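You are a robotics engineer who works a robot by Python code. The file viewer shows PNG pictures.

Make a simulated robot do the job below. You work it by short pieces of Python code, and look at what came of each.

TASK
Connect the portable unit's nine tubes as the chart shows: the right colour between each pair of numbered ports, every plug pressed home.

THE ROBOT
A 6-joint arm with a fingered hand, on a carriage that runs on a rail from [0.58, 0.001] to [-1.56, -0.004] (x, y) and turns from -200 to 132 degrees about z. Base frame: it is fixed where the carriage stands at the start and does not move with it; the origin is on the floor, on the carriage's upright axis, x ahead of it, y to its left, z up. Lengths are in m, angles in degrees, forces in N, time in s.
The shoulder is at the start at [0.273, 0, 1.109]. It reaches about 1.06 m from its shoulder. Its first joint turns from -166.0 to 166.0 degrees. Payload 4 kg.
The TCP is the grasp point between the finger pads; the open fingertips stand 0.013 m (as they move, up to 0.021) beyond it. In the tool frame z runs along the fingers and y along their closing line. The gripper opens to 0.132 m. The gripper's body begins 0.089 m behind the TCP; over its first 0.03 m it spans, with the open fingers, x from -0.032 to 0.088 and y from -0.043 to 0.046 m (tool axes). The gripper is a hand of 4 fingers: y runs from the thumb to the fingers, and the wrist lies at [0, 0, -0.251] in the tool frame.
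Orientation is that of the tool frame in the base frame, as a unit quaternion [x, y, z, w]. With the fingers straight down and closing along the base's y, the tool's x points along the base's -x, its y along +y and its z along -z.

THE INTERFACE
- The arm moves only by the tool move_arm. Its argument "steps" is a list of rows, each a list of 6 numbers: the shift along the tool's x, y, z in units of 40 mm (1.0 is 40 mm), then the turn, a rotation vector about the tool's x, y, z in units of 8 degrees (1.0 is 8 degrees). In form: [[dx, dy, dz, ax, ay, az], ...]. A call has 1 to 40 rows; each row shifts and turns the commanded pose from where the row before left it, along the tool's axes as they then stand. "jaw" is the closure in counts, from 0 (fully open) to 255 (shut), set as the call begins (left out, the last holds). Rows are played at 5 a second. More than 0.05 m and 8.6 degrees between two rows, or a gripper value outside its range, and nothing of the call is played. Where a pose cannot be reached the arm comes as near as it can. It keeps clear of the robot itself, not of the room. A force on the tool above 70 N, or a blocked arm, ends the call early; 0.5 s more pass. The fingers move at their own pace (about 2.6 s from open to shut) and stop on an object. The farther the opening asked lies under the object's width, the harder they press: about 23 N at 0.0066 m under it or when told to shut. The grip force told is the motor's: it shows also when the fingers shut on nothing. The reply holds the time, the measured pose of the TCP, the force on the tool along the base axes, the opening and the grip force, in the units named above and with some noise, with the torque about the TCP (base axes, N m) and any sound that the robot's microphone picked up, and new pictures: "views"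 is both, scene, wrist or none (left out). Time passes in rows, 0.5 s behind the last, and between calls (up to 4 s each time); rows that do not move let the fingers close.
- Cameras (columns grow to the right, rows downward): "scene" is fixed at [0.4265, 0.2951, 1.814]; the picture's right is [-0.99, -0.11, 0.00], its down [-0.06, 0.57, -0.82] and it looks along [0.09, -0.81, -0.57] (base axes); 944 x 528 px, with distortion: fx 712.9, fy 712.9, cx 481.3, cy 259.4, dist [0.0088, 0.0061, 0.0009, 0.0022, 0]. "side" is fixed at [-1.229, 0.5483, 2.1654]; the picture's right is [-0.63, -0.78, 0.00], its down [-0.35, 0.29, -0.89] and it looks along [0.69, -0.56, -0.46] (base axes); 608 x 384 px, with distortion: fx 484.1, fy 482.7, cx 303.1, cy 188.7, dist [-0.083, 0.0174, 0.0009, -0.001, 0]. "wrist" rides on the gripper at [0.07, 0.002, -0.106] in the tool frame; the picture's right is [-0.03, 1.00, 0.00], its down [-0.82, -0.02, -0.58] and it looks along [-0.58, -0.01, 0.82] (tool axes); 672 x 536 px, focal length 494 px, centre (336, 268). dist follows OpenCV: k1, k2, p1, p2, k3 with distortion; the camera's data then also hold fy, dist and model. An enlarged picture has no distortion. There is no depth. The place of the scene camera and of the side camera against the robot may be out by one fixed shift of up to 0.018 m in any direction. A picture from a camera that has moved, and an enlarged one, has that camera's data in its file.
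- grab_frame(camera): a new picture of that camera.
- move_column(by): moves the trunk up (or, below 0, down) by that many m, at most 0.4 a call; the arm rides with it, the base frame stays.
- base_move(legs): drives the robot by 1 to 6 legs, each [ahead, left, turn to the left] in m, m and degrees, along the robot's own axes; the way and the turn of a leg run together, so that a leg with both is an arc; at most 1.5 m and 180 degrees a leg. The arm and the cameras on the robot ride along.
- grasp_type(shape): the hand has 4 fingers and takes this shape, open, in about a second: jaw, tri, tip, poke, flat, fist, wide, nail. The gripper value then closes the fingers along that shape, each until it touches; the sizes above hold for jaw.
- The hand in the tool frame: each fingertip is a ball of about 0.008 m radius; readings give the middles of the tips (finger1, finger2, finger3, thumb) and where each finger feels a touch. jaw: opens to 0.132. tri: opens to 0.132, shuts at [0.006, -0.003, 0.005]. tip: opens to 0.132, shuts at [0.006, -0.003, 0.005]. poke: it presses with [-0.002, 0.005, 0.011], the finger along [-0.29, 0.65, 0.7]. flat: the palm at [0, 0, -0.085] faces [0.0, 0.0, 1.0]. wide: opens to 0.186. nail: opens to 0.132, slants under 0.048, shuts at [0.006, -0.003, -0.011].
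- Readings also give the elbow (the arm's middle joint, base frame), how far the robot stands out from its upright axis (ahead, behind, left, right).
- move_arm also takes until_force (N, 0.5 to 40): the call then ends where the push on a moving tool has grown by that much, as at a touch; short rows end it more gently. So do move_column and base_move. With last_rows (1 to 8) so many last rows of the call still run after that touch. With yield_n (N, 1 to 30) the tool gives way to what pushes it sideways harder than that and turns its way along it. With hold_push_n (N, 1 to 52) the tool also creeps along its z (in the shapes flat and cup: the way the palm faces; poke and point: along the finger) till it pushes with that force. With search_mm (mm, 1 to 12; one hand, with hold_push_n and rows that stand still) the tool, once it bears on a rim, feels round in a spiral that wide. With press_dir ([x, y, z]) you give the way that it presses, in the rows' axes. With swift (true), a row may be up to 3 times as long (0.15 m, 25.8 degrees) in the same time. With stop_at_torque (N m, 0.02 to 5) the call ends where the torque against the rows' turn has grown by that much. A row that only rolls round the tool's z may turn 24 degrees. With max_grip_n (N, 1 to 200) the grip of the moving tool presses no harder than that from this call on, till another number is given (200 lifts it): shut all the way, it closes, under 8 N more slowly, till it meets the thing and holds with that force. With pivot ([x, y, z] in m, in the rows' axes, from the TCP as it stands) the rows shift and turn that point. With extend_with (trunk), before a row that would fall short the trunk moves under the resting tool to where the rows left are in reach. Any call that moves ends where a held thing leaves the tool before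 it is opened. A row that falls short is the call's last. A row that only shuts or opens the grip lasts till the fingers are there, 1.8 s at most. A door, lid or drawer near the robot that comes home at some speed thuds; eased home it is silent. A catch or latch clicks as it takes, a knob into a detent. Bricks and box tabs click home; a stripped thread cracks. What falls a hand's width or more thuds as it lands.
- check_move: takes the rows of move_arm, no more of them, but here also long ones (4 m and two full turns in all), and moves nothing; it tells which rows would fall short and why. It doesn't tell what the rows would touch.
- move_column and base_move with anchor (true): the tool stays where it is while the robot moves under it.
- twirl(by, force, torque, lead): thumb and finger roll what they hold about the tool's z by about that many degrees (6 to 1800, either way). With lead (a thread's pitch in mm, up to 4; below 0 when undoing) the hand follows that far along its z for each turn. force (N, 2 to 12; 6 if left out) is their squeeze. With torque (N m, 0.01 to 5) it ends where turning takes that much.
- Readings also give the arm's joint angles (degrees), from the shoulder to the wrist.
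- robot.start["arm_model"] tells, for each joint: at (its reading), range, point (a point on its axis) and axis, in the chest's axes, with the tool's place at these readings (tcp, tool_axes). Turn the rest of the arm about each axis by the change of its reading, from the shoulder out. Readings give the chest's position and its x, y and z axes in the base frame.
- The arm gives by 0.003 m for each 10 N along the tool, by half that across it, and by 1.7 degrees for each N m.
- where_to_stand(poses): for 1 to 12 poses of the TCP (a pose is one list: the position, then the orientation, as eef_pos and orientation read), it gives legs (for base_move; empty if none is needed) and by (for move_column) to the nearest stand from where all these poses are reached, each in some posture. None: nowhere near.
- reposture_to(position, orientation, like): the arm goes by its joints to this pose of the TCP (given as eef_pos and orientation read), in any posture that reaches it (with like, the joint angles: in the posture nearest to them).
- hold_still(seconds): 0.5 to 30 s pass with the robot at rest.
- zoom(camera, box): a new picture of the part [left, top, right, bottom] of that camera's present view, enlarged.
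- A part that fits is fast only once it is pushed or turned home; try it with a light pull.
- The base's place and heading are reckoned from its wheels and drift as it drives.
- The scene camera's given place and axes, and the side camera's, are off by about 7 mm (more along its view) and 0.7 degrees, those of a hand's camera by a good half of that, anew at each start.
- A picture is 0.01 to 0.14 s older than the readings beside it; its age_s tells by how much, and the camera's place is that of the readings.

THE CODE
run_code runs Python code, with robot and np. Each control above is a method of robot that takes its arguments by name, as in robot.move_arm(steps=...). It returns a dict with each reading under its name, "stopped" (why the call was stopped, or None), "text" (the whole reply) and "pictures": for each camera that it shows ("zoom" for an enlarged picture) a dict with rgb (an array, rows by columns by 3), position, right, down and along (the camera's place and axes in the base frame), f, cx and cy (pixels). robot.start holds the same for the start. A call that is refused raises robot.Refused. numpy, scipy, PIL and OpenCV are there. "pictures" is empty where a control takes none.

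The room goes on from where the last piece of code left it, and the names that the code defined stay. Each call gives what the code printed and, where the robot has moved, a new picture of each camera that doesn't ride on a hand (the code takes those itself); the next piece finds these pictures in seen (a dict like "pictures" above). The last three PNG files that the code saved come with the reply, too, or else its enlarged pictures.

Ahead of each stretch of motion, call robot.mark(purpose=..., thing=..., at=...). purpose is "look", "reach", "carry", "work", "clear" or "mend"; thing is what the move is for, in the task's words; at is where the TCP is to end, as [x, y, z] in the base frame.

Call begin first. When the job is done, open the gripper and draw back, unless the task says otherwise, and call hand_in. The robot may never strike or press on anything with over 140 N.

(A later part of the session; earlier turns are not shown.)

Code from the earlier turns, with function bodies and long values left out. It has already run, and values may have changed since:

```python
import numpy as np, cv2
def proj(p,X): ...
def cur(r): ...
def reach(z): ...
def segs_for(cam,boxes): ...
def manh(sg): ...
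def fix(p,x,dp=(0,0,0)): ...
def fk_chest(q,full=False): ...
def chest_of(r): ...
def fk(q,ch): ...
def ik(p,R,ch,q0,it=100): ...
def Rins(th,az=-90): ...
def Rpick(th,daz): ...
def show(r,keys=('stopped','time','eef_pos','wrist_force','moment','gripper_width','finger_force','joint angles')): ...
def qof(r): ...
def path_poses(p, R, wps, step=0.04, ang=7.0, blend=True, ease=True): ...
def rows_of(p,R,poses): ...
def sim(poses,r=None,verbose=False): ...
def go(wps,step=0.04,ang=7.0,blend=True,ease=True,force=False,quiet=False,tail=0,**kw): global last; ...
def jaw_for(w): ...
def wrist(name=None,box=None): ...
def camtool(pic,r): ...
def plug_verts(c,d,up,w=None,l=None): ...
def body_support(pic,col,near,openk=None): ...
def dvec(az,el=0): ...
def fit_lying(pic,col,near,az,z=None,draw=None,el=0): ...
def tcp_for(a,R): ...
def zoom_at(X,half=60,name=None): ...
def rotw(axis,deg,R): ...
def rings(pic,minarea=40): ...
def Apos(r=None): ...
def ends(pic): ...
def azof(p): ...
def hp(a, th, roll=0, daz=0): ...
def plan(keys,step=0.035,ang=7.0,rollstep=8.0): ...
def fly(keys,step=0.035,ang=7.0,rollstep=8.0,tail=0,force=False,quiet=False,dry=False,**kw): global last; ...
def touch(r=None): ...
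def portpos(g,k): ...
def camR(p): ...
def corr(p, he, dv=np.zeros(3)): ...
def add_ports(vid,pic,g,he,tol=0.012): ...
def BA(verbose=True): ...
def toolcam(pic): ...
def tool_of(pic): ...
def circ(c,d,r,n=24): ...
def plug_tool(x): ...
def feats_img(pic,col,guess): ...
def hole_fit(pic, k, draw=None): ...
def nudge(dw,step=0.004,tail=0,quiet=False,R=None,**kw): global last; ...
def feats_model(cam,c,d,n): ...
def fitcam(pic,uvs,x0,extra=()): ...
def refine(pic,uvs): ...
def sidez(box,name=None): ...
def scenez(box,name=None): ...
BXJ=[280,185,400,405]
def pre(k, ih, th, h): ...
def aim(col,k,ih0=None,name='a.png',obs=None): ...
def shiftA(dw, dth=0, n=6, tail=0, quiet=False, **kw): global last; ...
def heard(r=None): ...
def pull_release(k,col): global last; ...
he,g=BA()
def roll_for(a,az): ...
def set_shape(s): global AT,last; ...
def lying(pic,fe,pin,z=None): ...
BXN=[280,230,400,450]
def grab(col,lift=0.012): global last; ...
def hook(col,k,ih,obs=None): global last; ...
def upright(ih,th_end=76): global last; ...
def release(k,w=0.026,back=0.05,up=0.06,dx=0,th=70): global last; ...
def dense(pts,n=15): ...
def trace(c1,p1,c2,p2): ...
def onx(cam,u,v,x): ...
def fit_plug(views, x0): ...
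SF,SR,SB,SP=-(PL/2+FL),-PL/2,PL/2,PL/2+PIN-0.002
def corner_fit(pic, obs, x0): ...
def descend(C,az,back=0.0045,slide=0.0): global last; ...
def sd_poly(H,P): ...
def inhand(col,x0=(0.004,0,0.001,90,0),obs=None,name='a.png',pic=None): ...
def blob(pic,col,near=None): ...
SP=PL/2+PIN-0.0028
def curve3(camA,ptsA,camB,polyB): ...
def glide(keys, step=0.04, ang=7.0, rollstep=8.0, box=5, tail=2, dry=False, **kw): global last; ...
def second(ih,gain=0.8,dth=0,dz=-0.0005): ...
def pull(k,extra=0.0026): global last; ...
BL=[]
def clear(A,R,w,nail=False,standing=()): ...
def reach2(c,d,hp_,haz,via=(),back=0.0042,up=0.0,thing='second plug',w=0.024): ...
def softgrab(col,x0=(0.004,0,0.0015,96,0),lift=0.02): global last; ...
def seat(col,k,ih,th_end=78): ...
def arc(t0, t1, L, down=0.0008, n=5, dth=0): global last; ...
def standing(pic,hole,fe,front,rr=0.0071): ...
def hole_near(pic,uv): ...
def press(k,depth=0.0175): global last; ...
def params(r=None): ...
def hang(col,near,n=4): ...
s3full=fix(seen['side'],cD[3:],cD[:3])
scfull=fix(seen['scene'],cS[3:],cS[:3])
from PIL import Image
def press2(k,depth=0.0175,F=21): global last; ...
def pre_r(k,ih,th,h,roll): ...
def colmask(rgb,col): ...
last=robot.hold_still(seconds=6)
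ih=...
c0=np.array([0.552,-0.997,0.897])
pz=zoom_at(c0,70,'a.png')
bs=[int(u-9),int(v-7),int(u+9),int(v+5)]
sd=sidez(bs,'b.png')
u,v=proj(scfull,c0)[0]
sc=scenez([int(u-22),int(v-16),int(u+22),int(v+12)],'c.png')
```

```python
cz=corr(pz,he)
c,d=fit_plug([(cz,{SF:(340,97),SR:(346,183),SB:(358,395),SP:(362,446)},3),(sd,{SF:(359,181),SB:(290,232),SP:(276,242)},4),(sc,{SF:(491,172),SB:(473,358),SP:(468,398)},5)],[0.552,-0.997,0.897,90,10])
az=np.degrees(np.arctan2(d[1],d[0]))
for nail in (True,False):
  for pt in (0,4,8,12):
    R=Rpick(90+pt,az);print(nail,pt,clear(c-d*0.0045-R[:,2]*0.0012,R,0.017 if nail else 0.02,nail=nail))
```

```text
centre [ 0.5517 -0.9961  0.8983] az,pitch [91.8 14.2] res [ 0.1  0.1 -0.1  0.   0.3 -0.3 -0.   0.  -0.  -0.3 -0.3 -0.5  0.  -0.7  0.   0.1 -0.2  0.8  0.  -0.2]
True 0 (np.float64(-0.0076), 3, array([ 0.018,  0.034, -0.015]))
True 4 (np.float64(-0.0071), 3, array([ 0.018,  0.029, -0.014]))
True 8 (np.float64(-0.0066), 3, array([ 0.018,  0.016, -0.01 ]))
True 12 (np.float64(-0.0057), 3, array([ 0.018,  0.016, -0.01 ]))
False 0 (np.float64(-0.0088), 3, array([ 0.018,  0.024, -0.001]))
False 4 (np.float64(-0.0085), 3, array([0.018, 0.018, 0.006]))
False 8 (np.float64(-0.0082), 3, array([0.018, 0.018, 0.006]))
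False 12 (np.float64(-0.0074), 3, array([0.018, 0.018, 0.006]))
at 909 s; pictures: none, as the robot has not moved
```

```python
for pt in (23,24.5,26):
    R=Rpick(90+pt,93.5);print(pt,clear(c-d*0.0035-R[:,2]*0.0012,R,0.022))
R=Rpick(90+25,93.5);A=c-d*0.0035-R[:,2]*0.0012
robot.mark(purpose='reach',thing='second plug of the red tube from port 4',at=tcp_for(A,[[1,0,0],[0,1,0],[0,0,1]]).tolist())
set_shape('jaw')
robot.mark(purpose='reach',thing='second plug of the red tube from port 4',at=tcp_for(A,R).tolist())
wps=[(tcp_for(A-R[:,2]*0.07,R),R),(tcp_for(A-R[:,2]*0.035,R),R)]
p,Rc=cur(last);poses=path_poses(p,Rc,wps,0.007,3,True,True);Q,bad=sim(poses);print(len(poses),bad)
go(wps,step=0.007,ang=3,tail=2,jaw=jaw_for(0.022))
w1=wrist('a.png',[270,110,410,330]);print([proj(corr(w1,he),c+d*s)[0].round(0) for s in (SF,SR,SB,SP)])
```

```text
23 (np.float64(-0.001), 3, array([0.018, 0.019, 0.006]))
24.5 (np.float64(-0.0), 3, array([0.018, 0.019, 0.006]))
26 (np.float64(0.0009), 3, array([0.018, 0.019, 0.006]))
12 []
stopped: None | time: 912.4 | eef_pos: [0.553, -0.9993, 0.9437] | wrist_force: [0.7, -0.1, 0.3] | moment: [-0.04, 0.0, 0.01] | gripper_width: 0.0216 | finger_force: 0.0 | joint angles: [5.3, 28.3, 0.0, 92.0, 5.3, 34.9, 79.2]
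    ['mean force: [-0.27, 0.34, 0.0]', "joints allow a turn about the tool's z of: [90.0, -250.0]"]
[array([350., 148.]), array([349., 224.]), array([346., 403.]), array([346., 444.])]
at 912 s; pictures: scene, side, a.png
```

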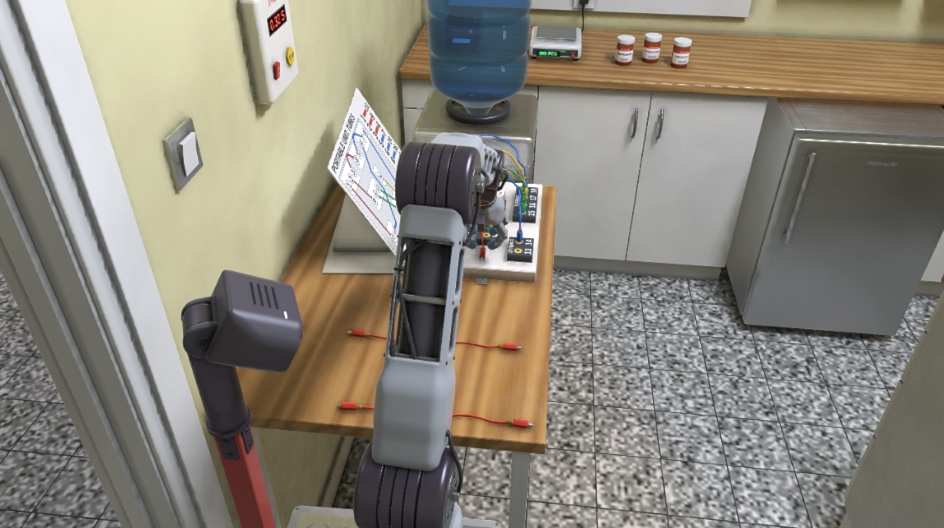

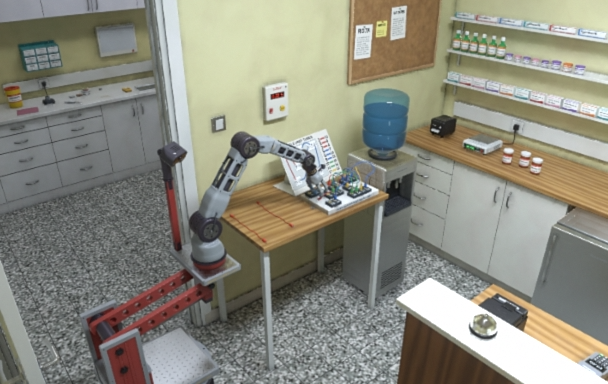

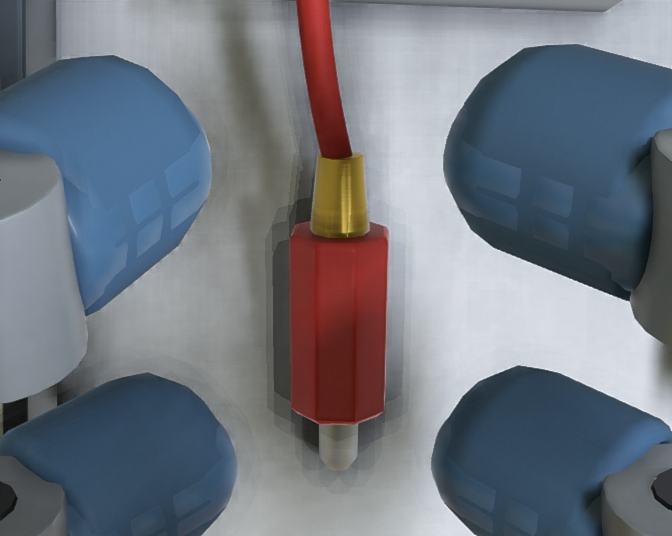

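```python
c1=corr(w1,he)
c,d=fit_plug([(c1,{SF:(341,155),SR:(340,230),SB:(338,410),SP:(338,452)},1.5),(cz,{SF:(340,97),SR:(346,183),SB:(358,395),SP:(362,446)},3),(sd,{SF:(359,181),SB:(290,232),SP:(276,242)},4),(sc,{SF:(491,172),SB:(473,358),SP:(468,398)},5)],[0.552,-0.997,0.897,90,10])
A=c-d*0.0035-R[:,2]*0.0010
e=A-Apos();print('move',R.T@e)
shiftA(e-R[:,2]*0.007,dth=1.0,n=3,tail=2,quiet=True);R=cur(last)[1]
e=A-Apos();print('rest',R.T@e)
nudge(e*np.array([0.7,1,1]),step=0.003,tail=2,until_force=3);print(R.T@(A-Apos()))
w2=wrist(None,BXJ);sidez(bs,'b.png')
t=inhand('r',x0=(0.0035,0,0.0012,101,0),pic=w2,name='a.png')
```

```text
centre [ 0.5525 -0.9955  0.8993] az,pitch [91.9 14.4] res [ 1.4 -1.5  1.6 -0.2  1.8 -1.1  1.5 -1.3 -2.1  1.9 -2.2  1.9 -1.7  1.8 -1.9  2.2 -0.7 -1.  -0.9 -1.1 -0.6 -1.3 -1.2 -0.6 -1.4  0.2 -1.1 -0.7]
move [-0.0008  0.0003  0.0331]
rest [ 0.0003 -0.0019  0.0056]
stopped: None | time: 914.5 | eef_pos: [0.5536, -1.012, 0.9148] | wrist_force: [0.2, 0.3, 1.1] | moment: [0.03, -0.02, 0.0] | gripper_width: 0.0217 | finger_force: 0.0 | joint angles: [5.1, 31.2, 0.0, 92.0, 6.0, 31.2, 78.6]
    ['mean force: [-0.2, 0.03, 0.15]', 'touch: [-, -, [-0.0209, -0.0396, -0.0032], -]', "joints allow a turn about the tool's z of: [90.0, -250.0]"]
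[-0.0002  0.0001  0.0013]
in hand [ 0.0013  0.0006  0.0026 98.2102 -1.594   3.6612] inliers 0.97
at 915 s; pictures: scene, side, b.png, a.png
```

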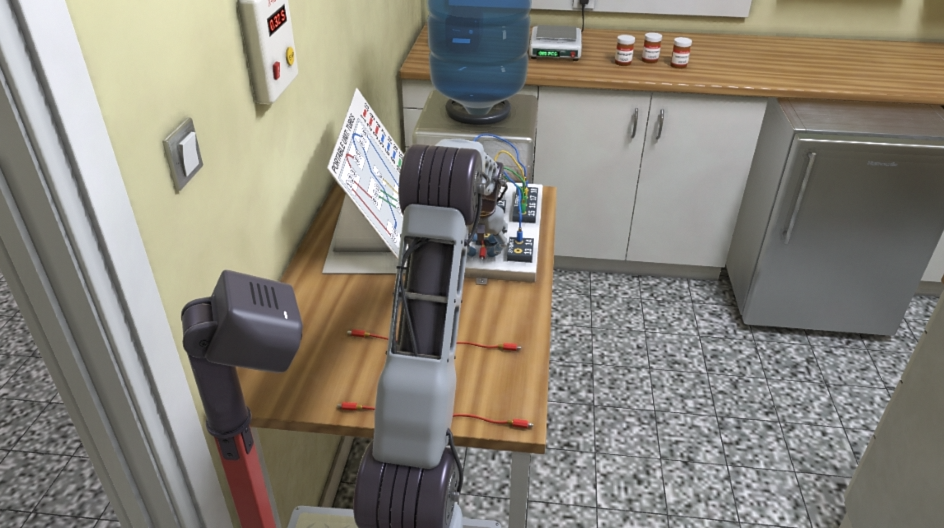

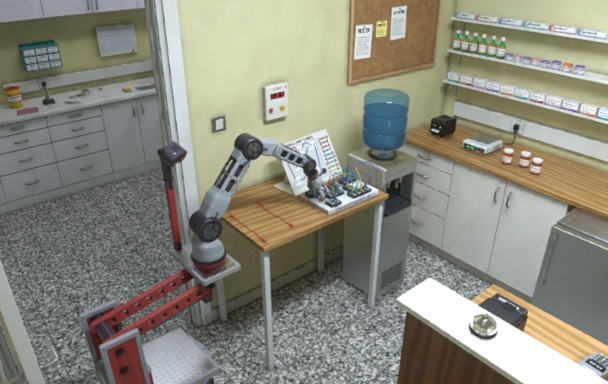

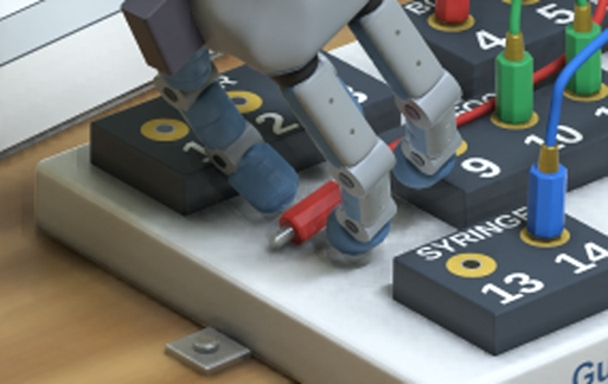

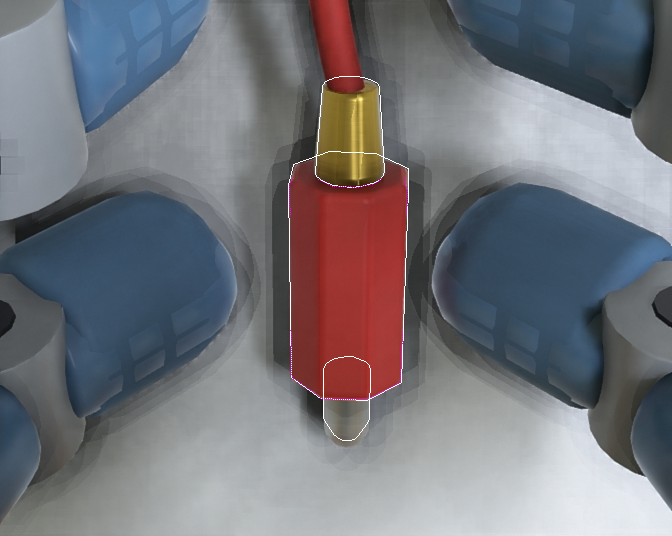

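```python
last=robot.move_arm(steps=[[0,0.0008/0.04,0,0,0,0],[0.0005/0.04,0,0.001/0.04,0,0,0],[0.0005/0.04,0,0.001/0.04,0,0,0],[0]*6,[0]*6],jaw=jaw_for(0.017));show(last)
w2=wrist(None,BXJ);t=inhand('r',x0=(0.003,0,0.0015,100,0),pic=w2,name='b.png');print(Apos())
if -0.0005<t['x'][2]<0.0028 and abs(t['x'][1])<0.0015:
    ih=softgrab('r',x0=(0.003,0,0.0015,100,0));wrist('c.png')
```

```text
stopped: None | time: 916.2 | eef_pos: [0.5531, -1.0151, 0.913] | wrist_force: [-0.3, 0.3, 0.8] | moment: [0.03, 0.02, 0.0] | gripper_width: 0.0175 | finger_force: 0.0 | joint angles: [5.2, 31.6, 0.0, 91.7, 6.0, 31.3, 78.5]
    ['mean force: [-0.21, 0.1, 0.9]', 'touch: [-, [-0.0229, 0.0156, 0.0142], -, -]', "joints allow a turn about the tool's z of: [90.0, -250.0]"]
in hand [ 0.0039 -0.0006  0.0023 99.9876 -1.4411  9.4583] inliers 0.97
[ 0.5522 -1.0012  0.9005]
stopped: None | time: 917.8 | eef_pos: [0.5531, -1.015, 0.9131] | wrist_force: [-0.1, -0.3, -0.2] | moment: [-0.01, -0.04, -0.05] | gripper_width: 0.0014 | finger_force: 6.2 | joint angles: [5.2, 31.6, 0.0, 91.7, 6.0, 31.3, 78.5]
    ['mean force: [-0.06, 0.16, 0.96]', 'touch: [-, [-0.0187, 0.0056, 0.0072], [-0.0197, -0.0072, 0.0037], -]', "joints allow a turn about the tool's z of: [90.0, -250.0]"]
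stopped: None | time: 918.3 | eef_pos: [0.5532, -1.0151, 0.9129] | wrist_force: [0.0, 0.0, 0.6] | moment: [0.0, 0.0, 0.04] | gripper_width: 0.0013 | finger_force: 23.7 | joint angles: [5.2, 31.6, 0.0, 91.7, 6.0, 31.3, 78.5]
    ['mean force: [0.02, 0.37, 0.56]', 'touch: [-, [-0.0176, 0.0056, 0.0043], [-0.0187, -0.007, 0.0039], -]', "joints allow a turn about the tool's z of: [90.0, -250.0]"]
stopped: None | time: 919.6 | eef_pos: [0.5531, -1.0165, 0.9336] | wrist_force: [-0.7, -0.4, 0.3] | moment: [-0.01, -0.01, -0.01] | gripper_width: 0.0013 | finger_force: 23.5 | joint angles: [5.2, 30.7, 0.0, 89.9, 5.5, 33.9, 79.0]
    ['touch: [-, [-0.0178, 0.0064, 0.0053], [-0.0191, -0.0069, 0.004], -]', "joints allow a turn about the tool's z of: [90.0, -250.0]"]
[[0.0186, 0.0041, 0.0041], [-0.0186, 0.0118, 0.0046], [-0.0172, -0.011, 0.0047], [0.0189, -0.0049, 0.0037]]
in hand [  0.004   -0.0011   0.0015 101.0769  -1.7491   2.2858] inliers 0.82
at 922 s; pictures: scene, side, b.png, a.png, c.png
```

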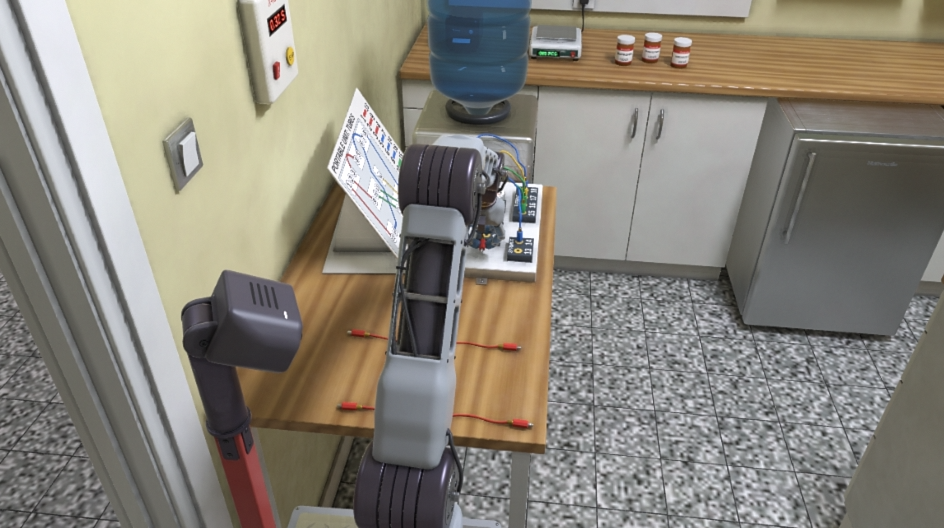

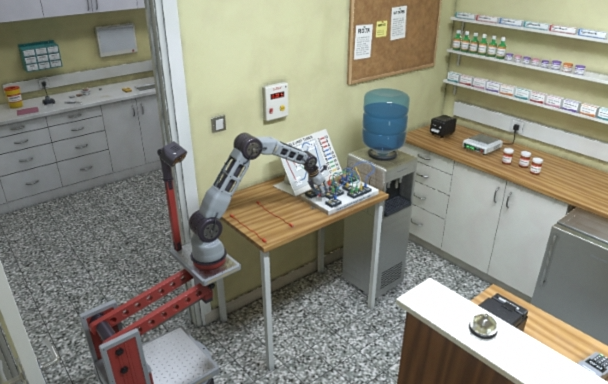

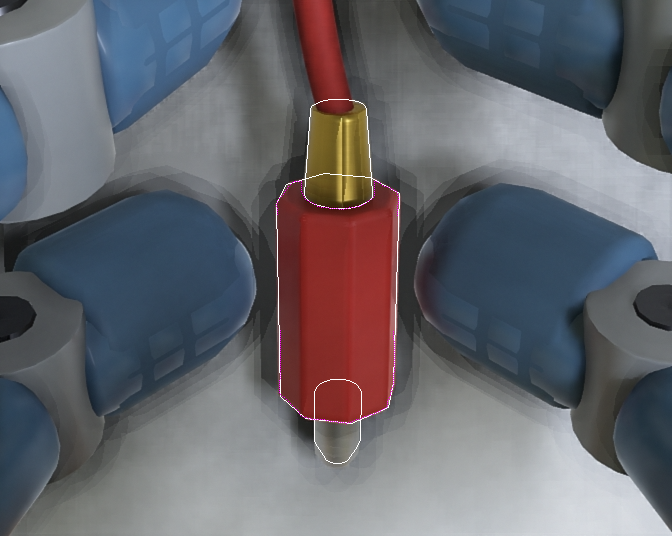

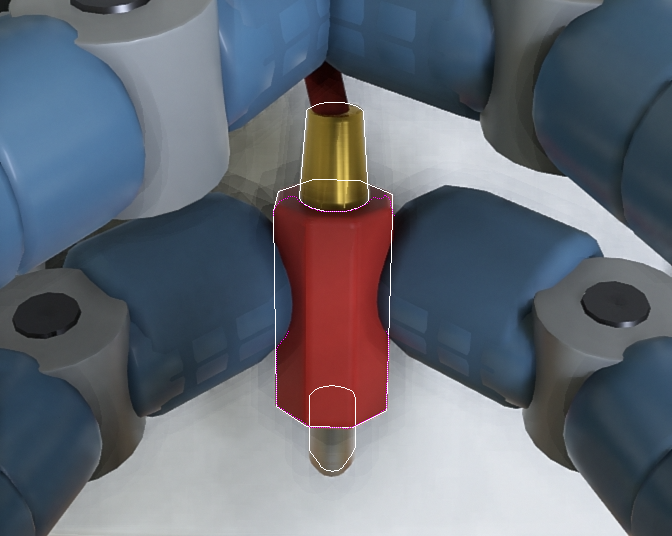

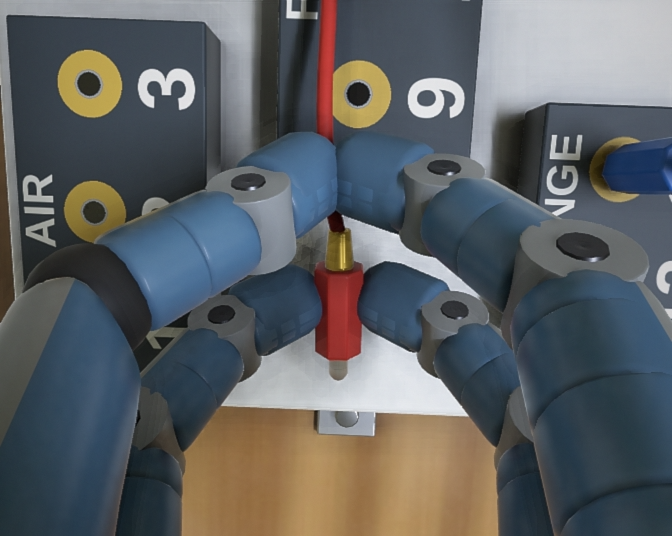

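```python
k=3;apre,dw=pre_r(3,ih,88,0.012,-1.5);print(apre,dw)
keys=[([0.575,-0.997,0.975],32,0),([0.62,-1.0,1.015],50,0),([0.64,-1.03,1.005],72,-1),([0.629,-1.058,0.968],85,-1.5),(apre,88,-1.5)]
robot.mark(purpose='carry',thing='red tube, second plug to port 3',at=hp(apre,88)[0].tolist())
fly(keys,step=0.02,ang=6,tail=2)
ih=aim('r',3,ih);sidez([285,160,365,220],'b.png');wrist('c.png')
```

```text
[ 0.6248 -1.0623  0.9449] [-0.0081  0.2261 -0.9741]
stopped: None | time: 926.4 | eef_pos: [0.6246, -1.0575, 0.9639] | wrist_force: [0.6, 0.2, -0.4] | moment: [-0.03, 0.03, 0.0] | gripper_width: 0.0013 | finger_force: 22.6 | joint angles: [-1.6, 36.9, 0.0, 115.9, 0.1, -61.1, 88.6]
    ['mean force: [-0.73, 0.07, -0.14]', 'touch: [-, [-0.0177, 0.0055, 0.0053], [-0.0188, -0.0064, 0.0042], -]', "joints allow a turn about the tool's z of: [80.0, -260.0]"]
in hand [  0.004   -0.0011   0.0018 101.0046  -1.6446   3.0428] inliers 0.76
hole [ 0.6259 -1.0572  0.9068] r 0.00908 70 grid [ 0.6257 -1.0577  0.9068] | tip [ 0.6252 -1.0565  0.9185] dir [-0.0058  0.2197 -0.9756] | hole-tip [ 0.0007 -0.0007 -0.0117] | pose [ 0.6243 -1.0559  0.9628]
at 926 s; pictures: scene, side, a.png, b.png, c.png
```

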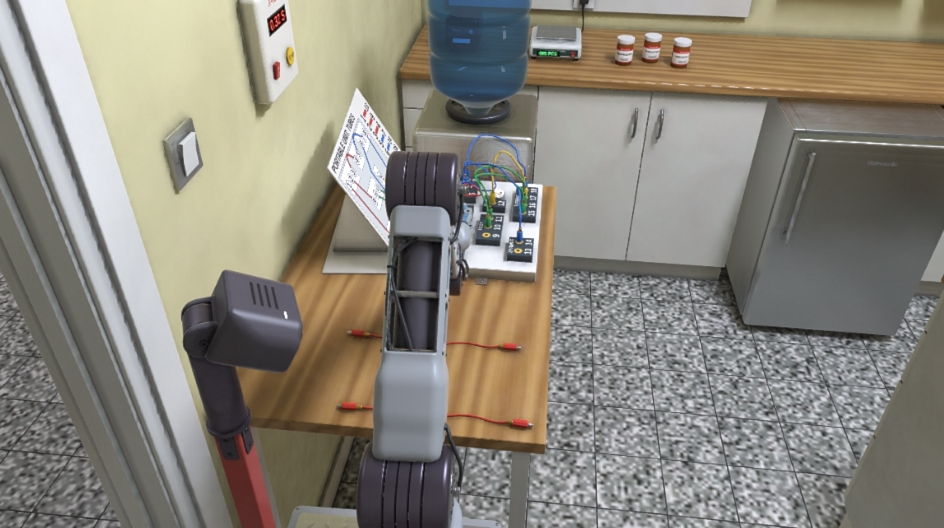

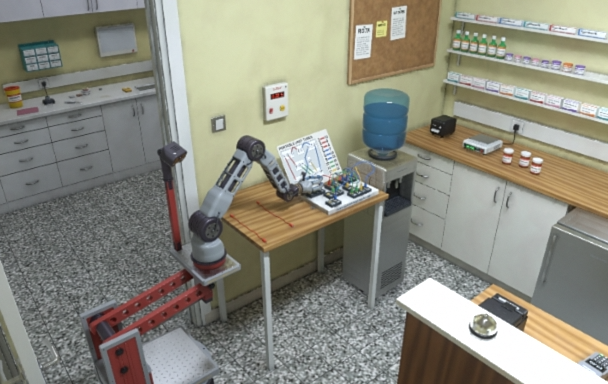

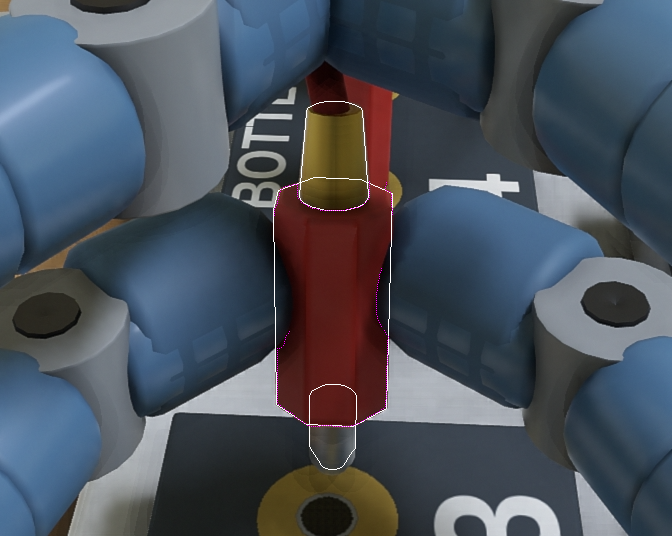

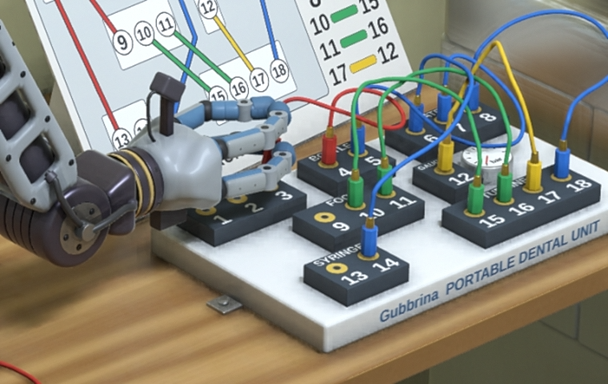

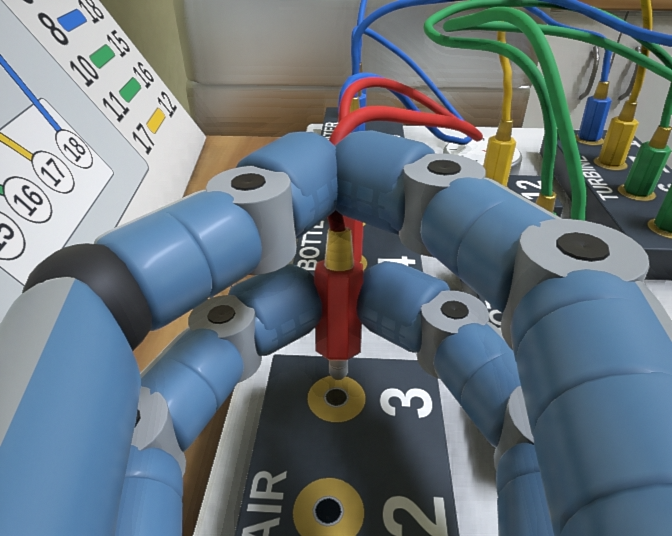

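```python
ih=hook('r',3,ih);dp=ih['hole'][2]-ih['tipw'][2];print('depth',dp,touch());Image.open('a.png').save('b.png')
if 0.0005<dp<0.005 and np.hypot(*ih['delta'][:2])<0.003:
    upright(ih,th_end=86)
    ih=aim('r',3,dict(x=np.r_[ih['x'][:3],89,-1]))
sidez([290,180,340,215],'c.png')
```

```text
in hand [  0.0038  -0.0011   0.0014 101.2841  -1.8839   2.3537] inliers 0.9
hole [ 0.6268 -1.0597  0.9068] r 0.00914 62 grid [ 0.6257 -1.0577  0.9068] | tip [ 0.6275 -1.059   0.9111] dir [-0.      0.2257 -0.9741] | hole-tip [-0.0006 -0.0007 -0.0043] | pose [ 0.6264 -1.059   0.9551]
stopped: stopped in row 7: the force on the tool changed by as much as was asked; the commanded pose now lies on the row's line, as far along as the tool got | time: 929.7 | eef_pos: [0.6248, -1.0613, 0.9481] | wrist_force: [0.0, 0.4, 1.5] | moment: [0.02, -0.01, -0.03] | gripper_width: 0.0013 | finger_force: 23.2 | joint angles: [-1.7, 38.9, 0.0, 115.2, 0.2, -62.3, 88.6]
    ['touch: [-, [-0.0179, 0.0065, 0.0047], [-0.0192, -0.0074, 0.0038], -]', "joints allow a turn about the tool's z of: [80.0, -260.0]", "stopped in row 7: the force on the tool changed by as much as was asked; the commanded pose now lies on the row's line, as far along as the tool got"]
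in hand [  0.0035  -0.0011   0.001  101.4672  -2.0022   1.5541] inliers 0.86
hole [ 0.6251 -1.0601  0.9068] r 0.00915 56 grid [ 0.6257 -1.0577  0.9068] | tip [ 0.6252 -1.0612  0.905 ] dir [-0.0002  0.228  -0.9737] | hole-tip [-0.0001  0.0011  0.0018] | pose [ 0.6241 -1.0615  0.9486]
depth 0.0017746029997756096 ['touch: [-, [-0.0179, 0.0065, 0.0047], [-0.0192, -0.0074, 0.0038], -]']
stopped: None | time: 933.2 | eef_pos: [0.6254, -1.0548, 0.9485] | wrist_force: [-0.2, -1.7, 2.2] | moment: [-0.05, -0.02, 0.02] | gripper_width: 0.006 | finger_force: 0.0 | joint angles: [-1.7, 37.4, 0.0, 116.3, 0.3, -59.8, 88.4]
    ['mean force: [-0.2, -1.04, 2.45]', 'touch: [-, [-0.0182, 0.0076, 0.0056], [-0.019, -0.0067, 0.0049], -]', "joints allow a turn about the tool's z of: [80.0, -260.0]"]
[[0.0176, 0.011, 0.0049], [-0.0178, 0.0119, 0.006], [-0.0183, -0.0116, 0.0045], [0.018, -0.0109, 0.0054]]
in hand [ 0.003  -0.0007  0.0024 88.3101 -2.0583  2.2344] inliers 0.97
hole [ 0.6258 -1.0596  0.9068] r 0.00918 54 grid [ 0.6257 -1.0577  0.9068] | tip [ 0.6258 -1.0603  0.9053] dir [ 0.0093  0.0377 -0.9993] | hole-tip [-0.      0.0007  0.0015] | pose [ 0.625  -1.0549  0.9491]
at 933 s; pictures: scene, side, b.png, a.png, c.png
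```

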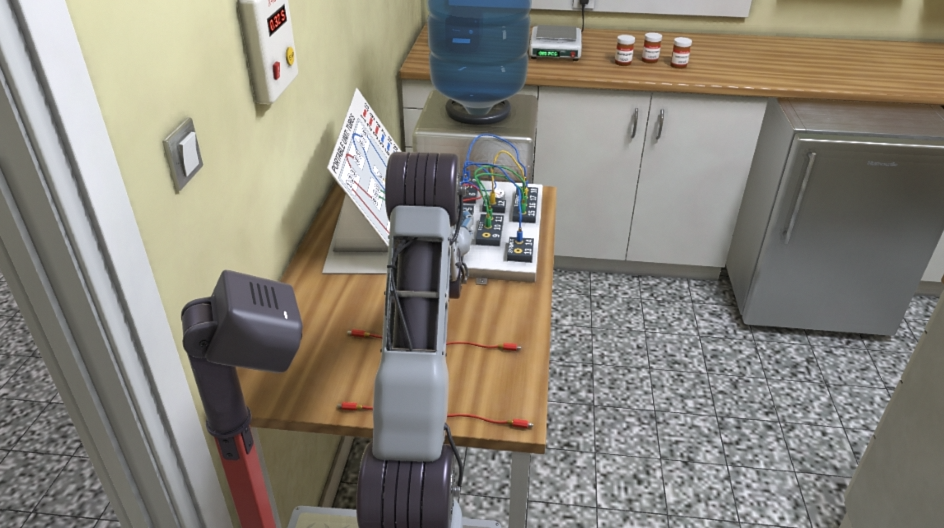

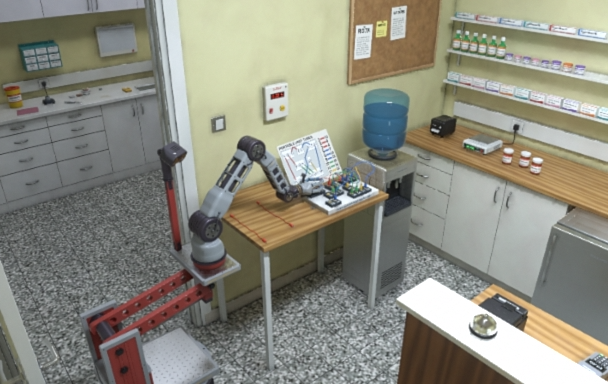

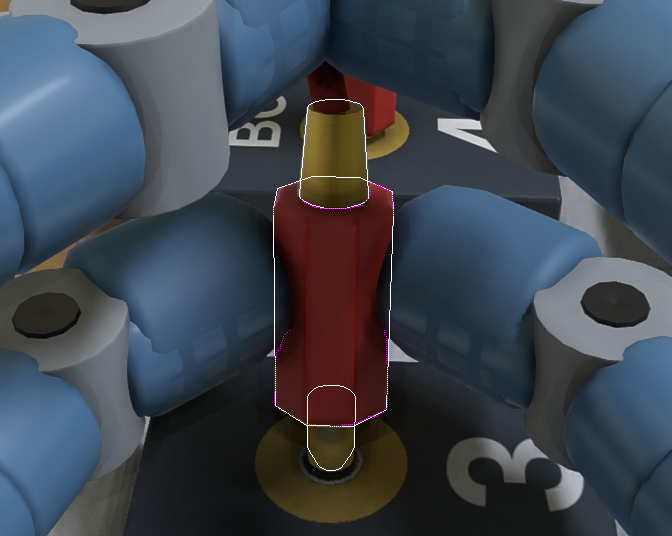

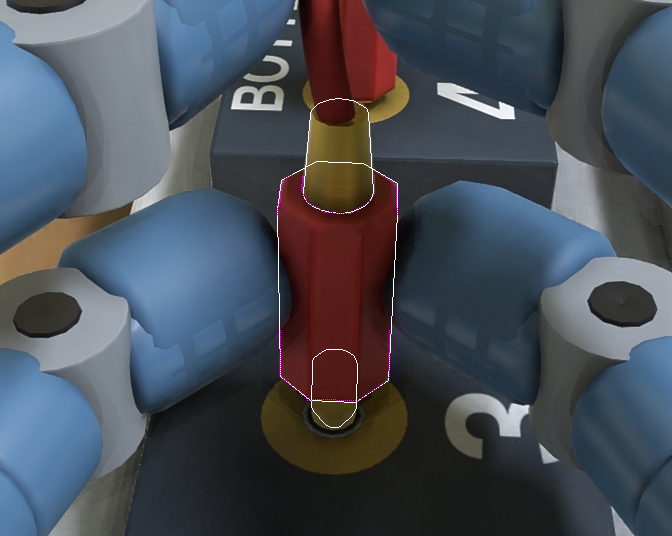

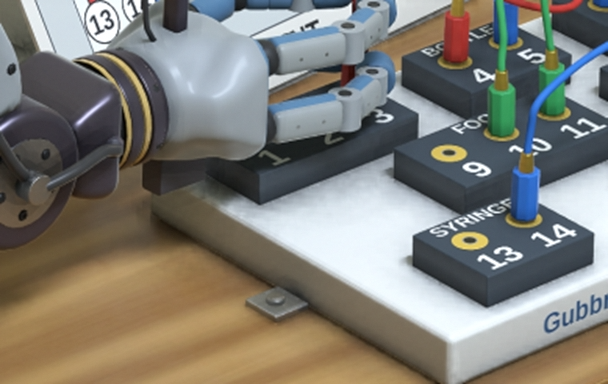

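```python
sn=press(3)
```

```text
['touch: [-, [-0.0177, 0.0069, 0.0067], [-0.0197, -0.0062, 0.0063], -]'] 6.3
['touch: [-, [-0.0174, 0.0081, 0.0062], [-0.0184, -0.0049, 0.0051], -]'] 22.2
stopped: stopped in row 12: the force on the tool changed by as much as was asked; the commanded pose now lies on the row's line, as far along as the tool got | time: 938.1 | eef_pos: [0.6249, -1.0554, 0.9448] | wrist_force: [0.5, 2.9, 5.2] | moment: [0.0, -0.01, -0.01] | gripper_width: 0.0 | finger_force: 22.8 | joint angles: [-1.7, 38.4, 0.0, 116.2, 0.2, -61.8, 88.5]
    ['touch: [-, [-0.0182, 0.0082, 0.0064], [-0.0188, -0.0049, 0.0046], -]', "joints allow a turn about the tool's z of: [80.0, -260.0]", "stopped in row 12: the force on the tool changed by as much as was asked; the commanded pose now lies on the row's line, as far along as the tool got"]
went 0.0037 snap False
at 939 s; pictures: scene, side, a.png
```

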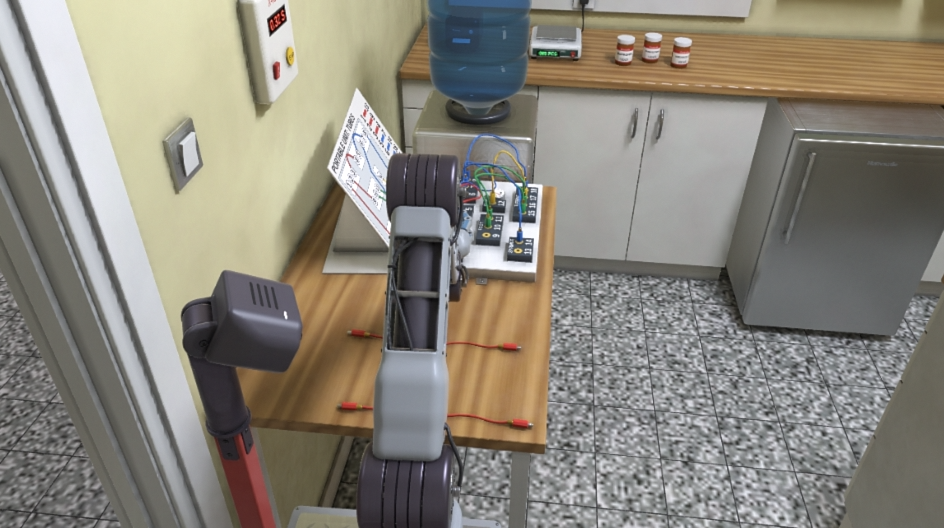

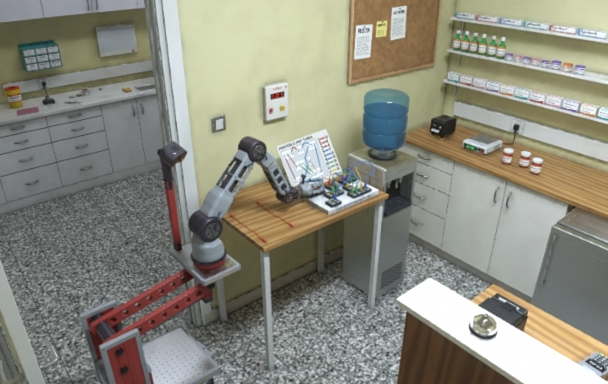

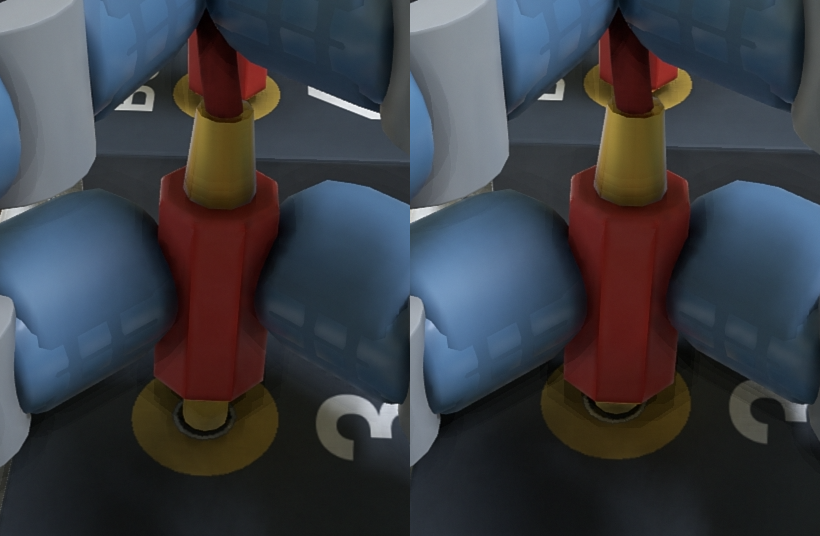

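```python
ih=aim('r',3,ih);print(params())
```

```text
in hand [ 0.0022  0.0002  0.0019 90.9234 -3.9172  0.4395] inliers 0.86
hole [ 0.6258 -1.0591  0.9068] r 0.00915 55 grid [ 0.6257 -1.0577  0.9068] | tip [ 0.626  -1.0597  0.9019] dir [ 0.0402  0.0663 -0.997 ] | hole-tip [-0.0002  0.0005  0.0049] | pose [ 0.6253 -1.0551  0.9448]
[ 0.6247 -1.0597  0.9266 87.2084 -1.4084]
at 942 s; pictures: a.png
```

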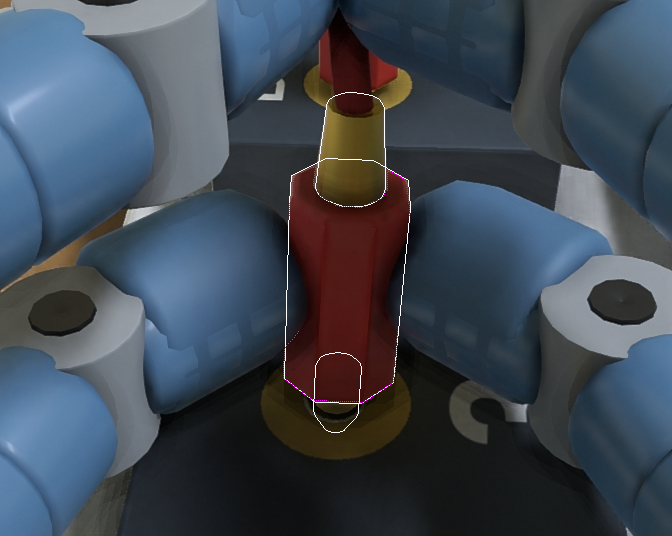

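```python
robot.mark(purpose='mend',thing='red plug leaning in port 3',at=(np.array(last['eef_pos'])+[0.001,0.002,-0.005]).tolist())
shiftA([0.0011,0.0021,0.001],dth=0.5,n=2,tail=2)
ih=aim('r',3,ih,name='b.png')
if np.hypot(*ih['dw'][:2])<0.045: sn=press2(3,depth=0.0145)
```

```text
stopped: None | time: 942.7 | eef_pos: [0.6267, -1.0548, 0.9454] | wrist_force: [-1.3, 0.4, 1.9] | moment: [-0.04, 0.04, -0.01] | gripper_width: 0.0 | finger_force: 23.5 | joint angles: [-1.8, 38.6, 0.0, 116.4, 0.4, -62.7, 88.4]
    ['mean force: [-1.19, -0.6, 2.75]', 'touch: [-, [-0.0186, 0.0078, 0.0058], [-0.019, -0.0055, 0.0047], -]', "joints allow a turn about the tool's z of: [80.0, -260.0]"]
in hand [ 0.0023  0.0004  0.0021 89.6446 -3.4069  0.0976] inliers 0.89
hole [ 0.6256 -1.0604  0.9068] r 0.00921 55 grid [ 0.6257 -1.0577  0.9068] | tip [ 0.6257 -1.0603  0.9026] dir [ 0.0319  0.034  -0.9988] | hole-tip [-0.0001 -0.0001  0.0041] | pose [ 0.6254 -1.0545  0.9456]
at 943 s; pictures: scene, side, b.png
```

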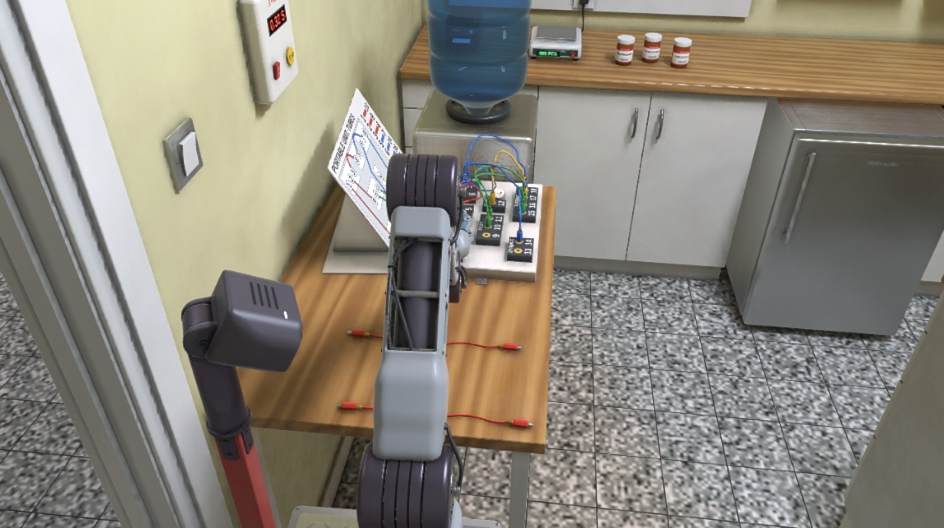

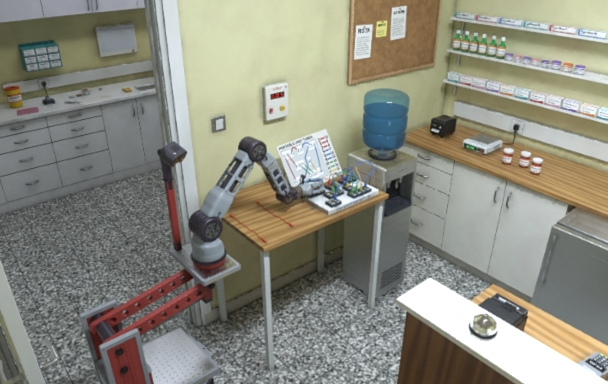

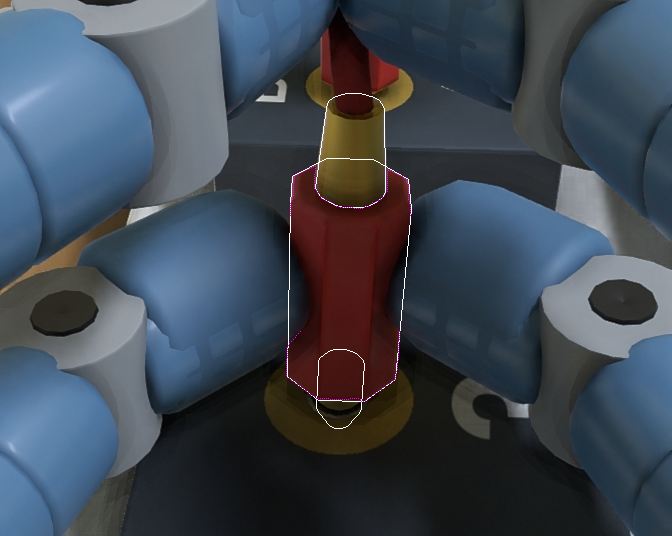

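```python
robot.mark(purpose='work',thing='red plug into port 3',at=(np.array(last['eef_pos'])-[0,0,0.006]).tolist())
z0=wrist(None,BXJ);zs=last['eef_pos'][2]
nudge([0.0007,0.0012,-0.0145],step=0.0017,tail=2,until_force=22);print(heard(),zs-last['eef_pos'][2])
z1=wrist(None,BXJ);Image.fromarray(np.concatenate([q['rgb'][:,130:540] for q in(z0,z1)],1)).save('a.png');sidez([290,180,340,215],'c.png')
```

```text
stopped: None | time: 945.1 | eef_pos: [0.6258, -1.0523, 0.9403] | wrist_force: [-1.3, 0.7, 20.7] | moment: [-0.14, 0.09, -0.02] | gripper_width: 0.0 | finger_force: 23.4 | joint angles: [-1.8, 39.7, 0.0, 116.5, 0.4, -64.9, 88.3]
    ['mean force: [-0.72, 0.41, 20.65]', 'touch: [-, [-0.0179, 0.0082, 0.006], [-0.0187, -0.0048, 0.0045], -]', "joints allow a turn about the tool's z of: [80.0, -260.0]", 'heard: snap']
['heard: snap'] 0.005099999999999993
at 945 s; pictures: scene, side, a.png, c.png
```

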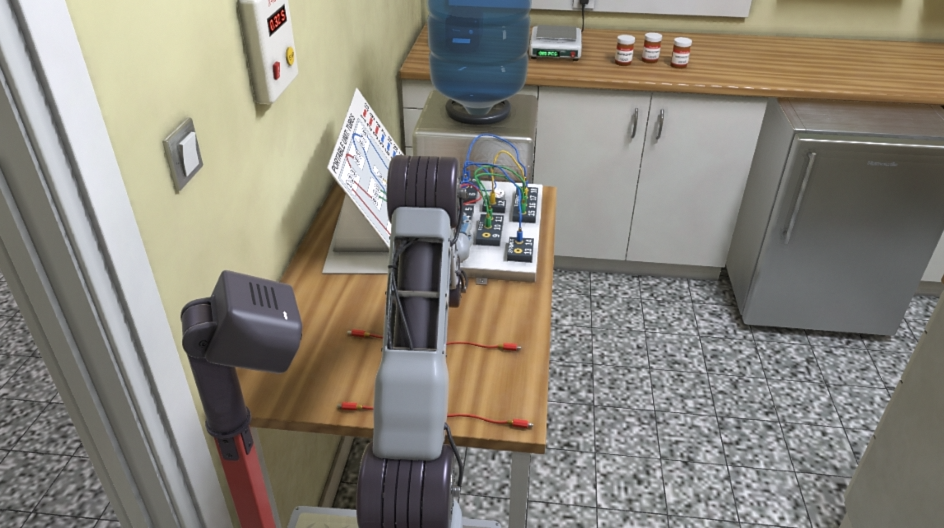

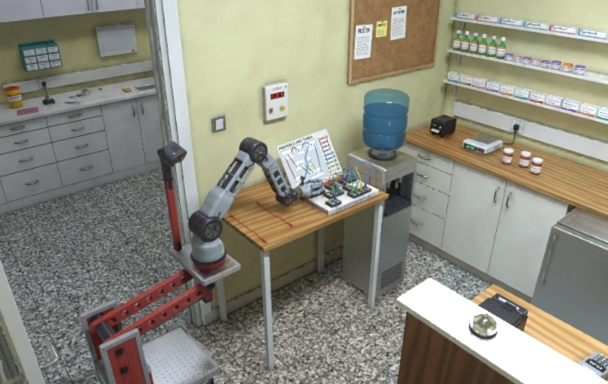

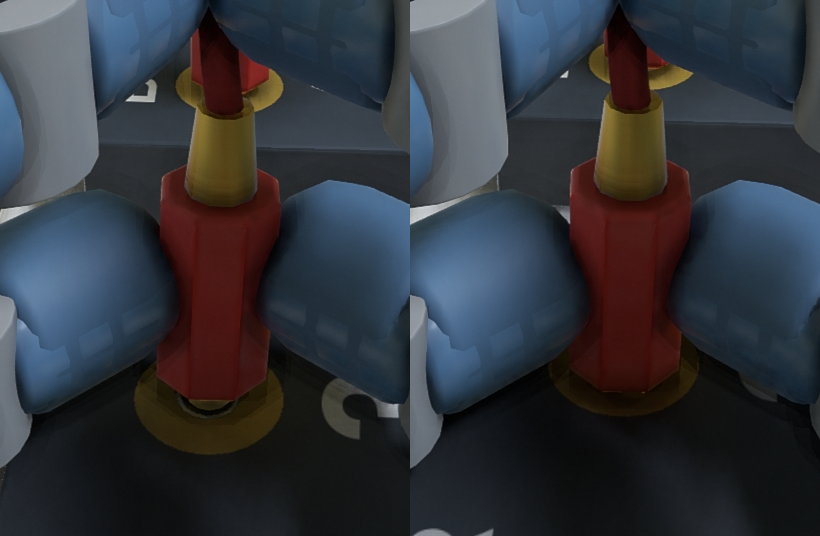

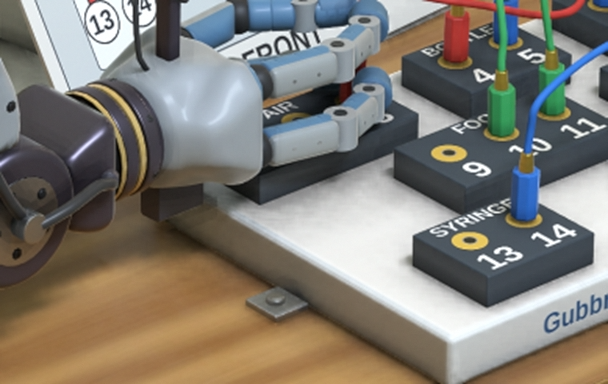

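```python
ok=pull(3,extra=-0.0008);wrist('a.png',BXJ)
if not heard():
    f=dvec(azof(portpos(g,3)));a=Apos()
    robot.mark(purpose='clear',thing='red plug in port 3',at=hp([0.57,-0.87,1.02],35,-25)[0].tolist())
    nudge([0,0,-0.002],jaw=jaw_for(0.028),tail=2,quiet=True);a=Apos()
    fly([(a-f*0.028+[0.0,0,0.008],86,-1),(a-f*0.07+[-0.002,0,0.045],74,0),([0.60,-0.93,1.01],55,-5),([0.57,-0.87,1.02],35,-25)],step=0.028,tail=0)
    sidez([300,160,370,215],'b.png');sc=scenez([485,330,535,365],'c.png')
```

```text
pull -0.47 rose 0.0004 [] None
stopped: None | time: 950.8 | eef_pos: [0.5773, -0.8822, 1.0334] | wrist_force: [0.0, -0.4, -0.2] | moment: [0.0, 0.0, 0.03] | gripper_width: 0.0302 | finger_force: 0.0 | joint angles: [2.2, 5.1, 0.0, 114.4, 0.2, 25.7, 64.6]
    ["joints allow a turn about the tool's z of: [110.0, -240.0]"]
at 951 s; pictures: scene, side, a.png, b.png, c.png
```

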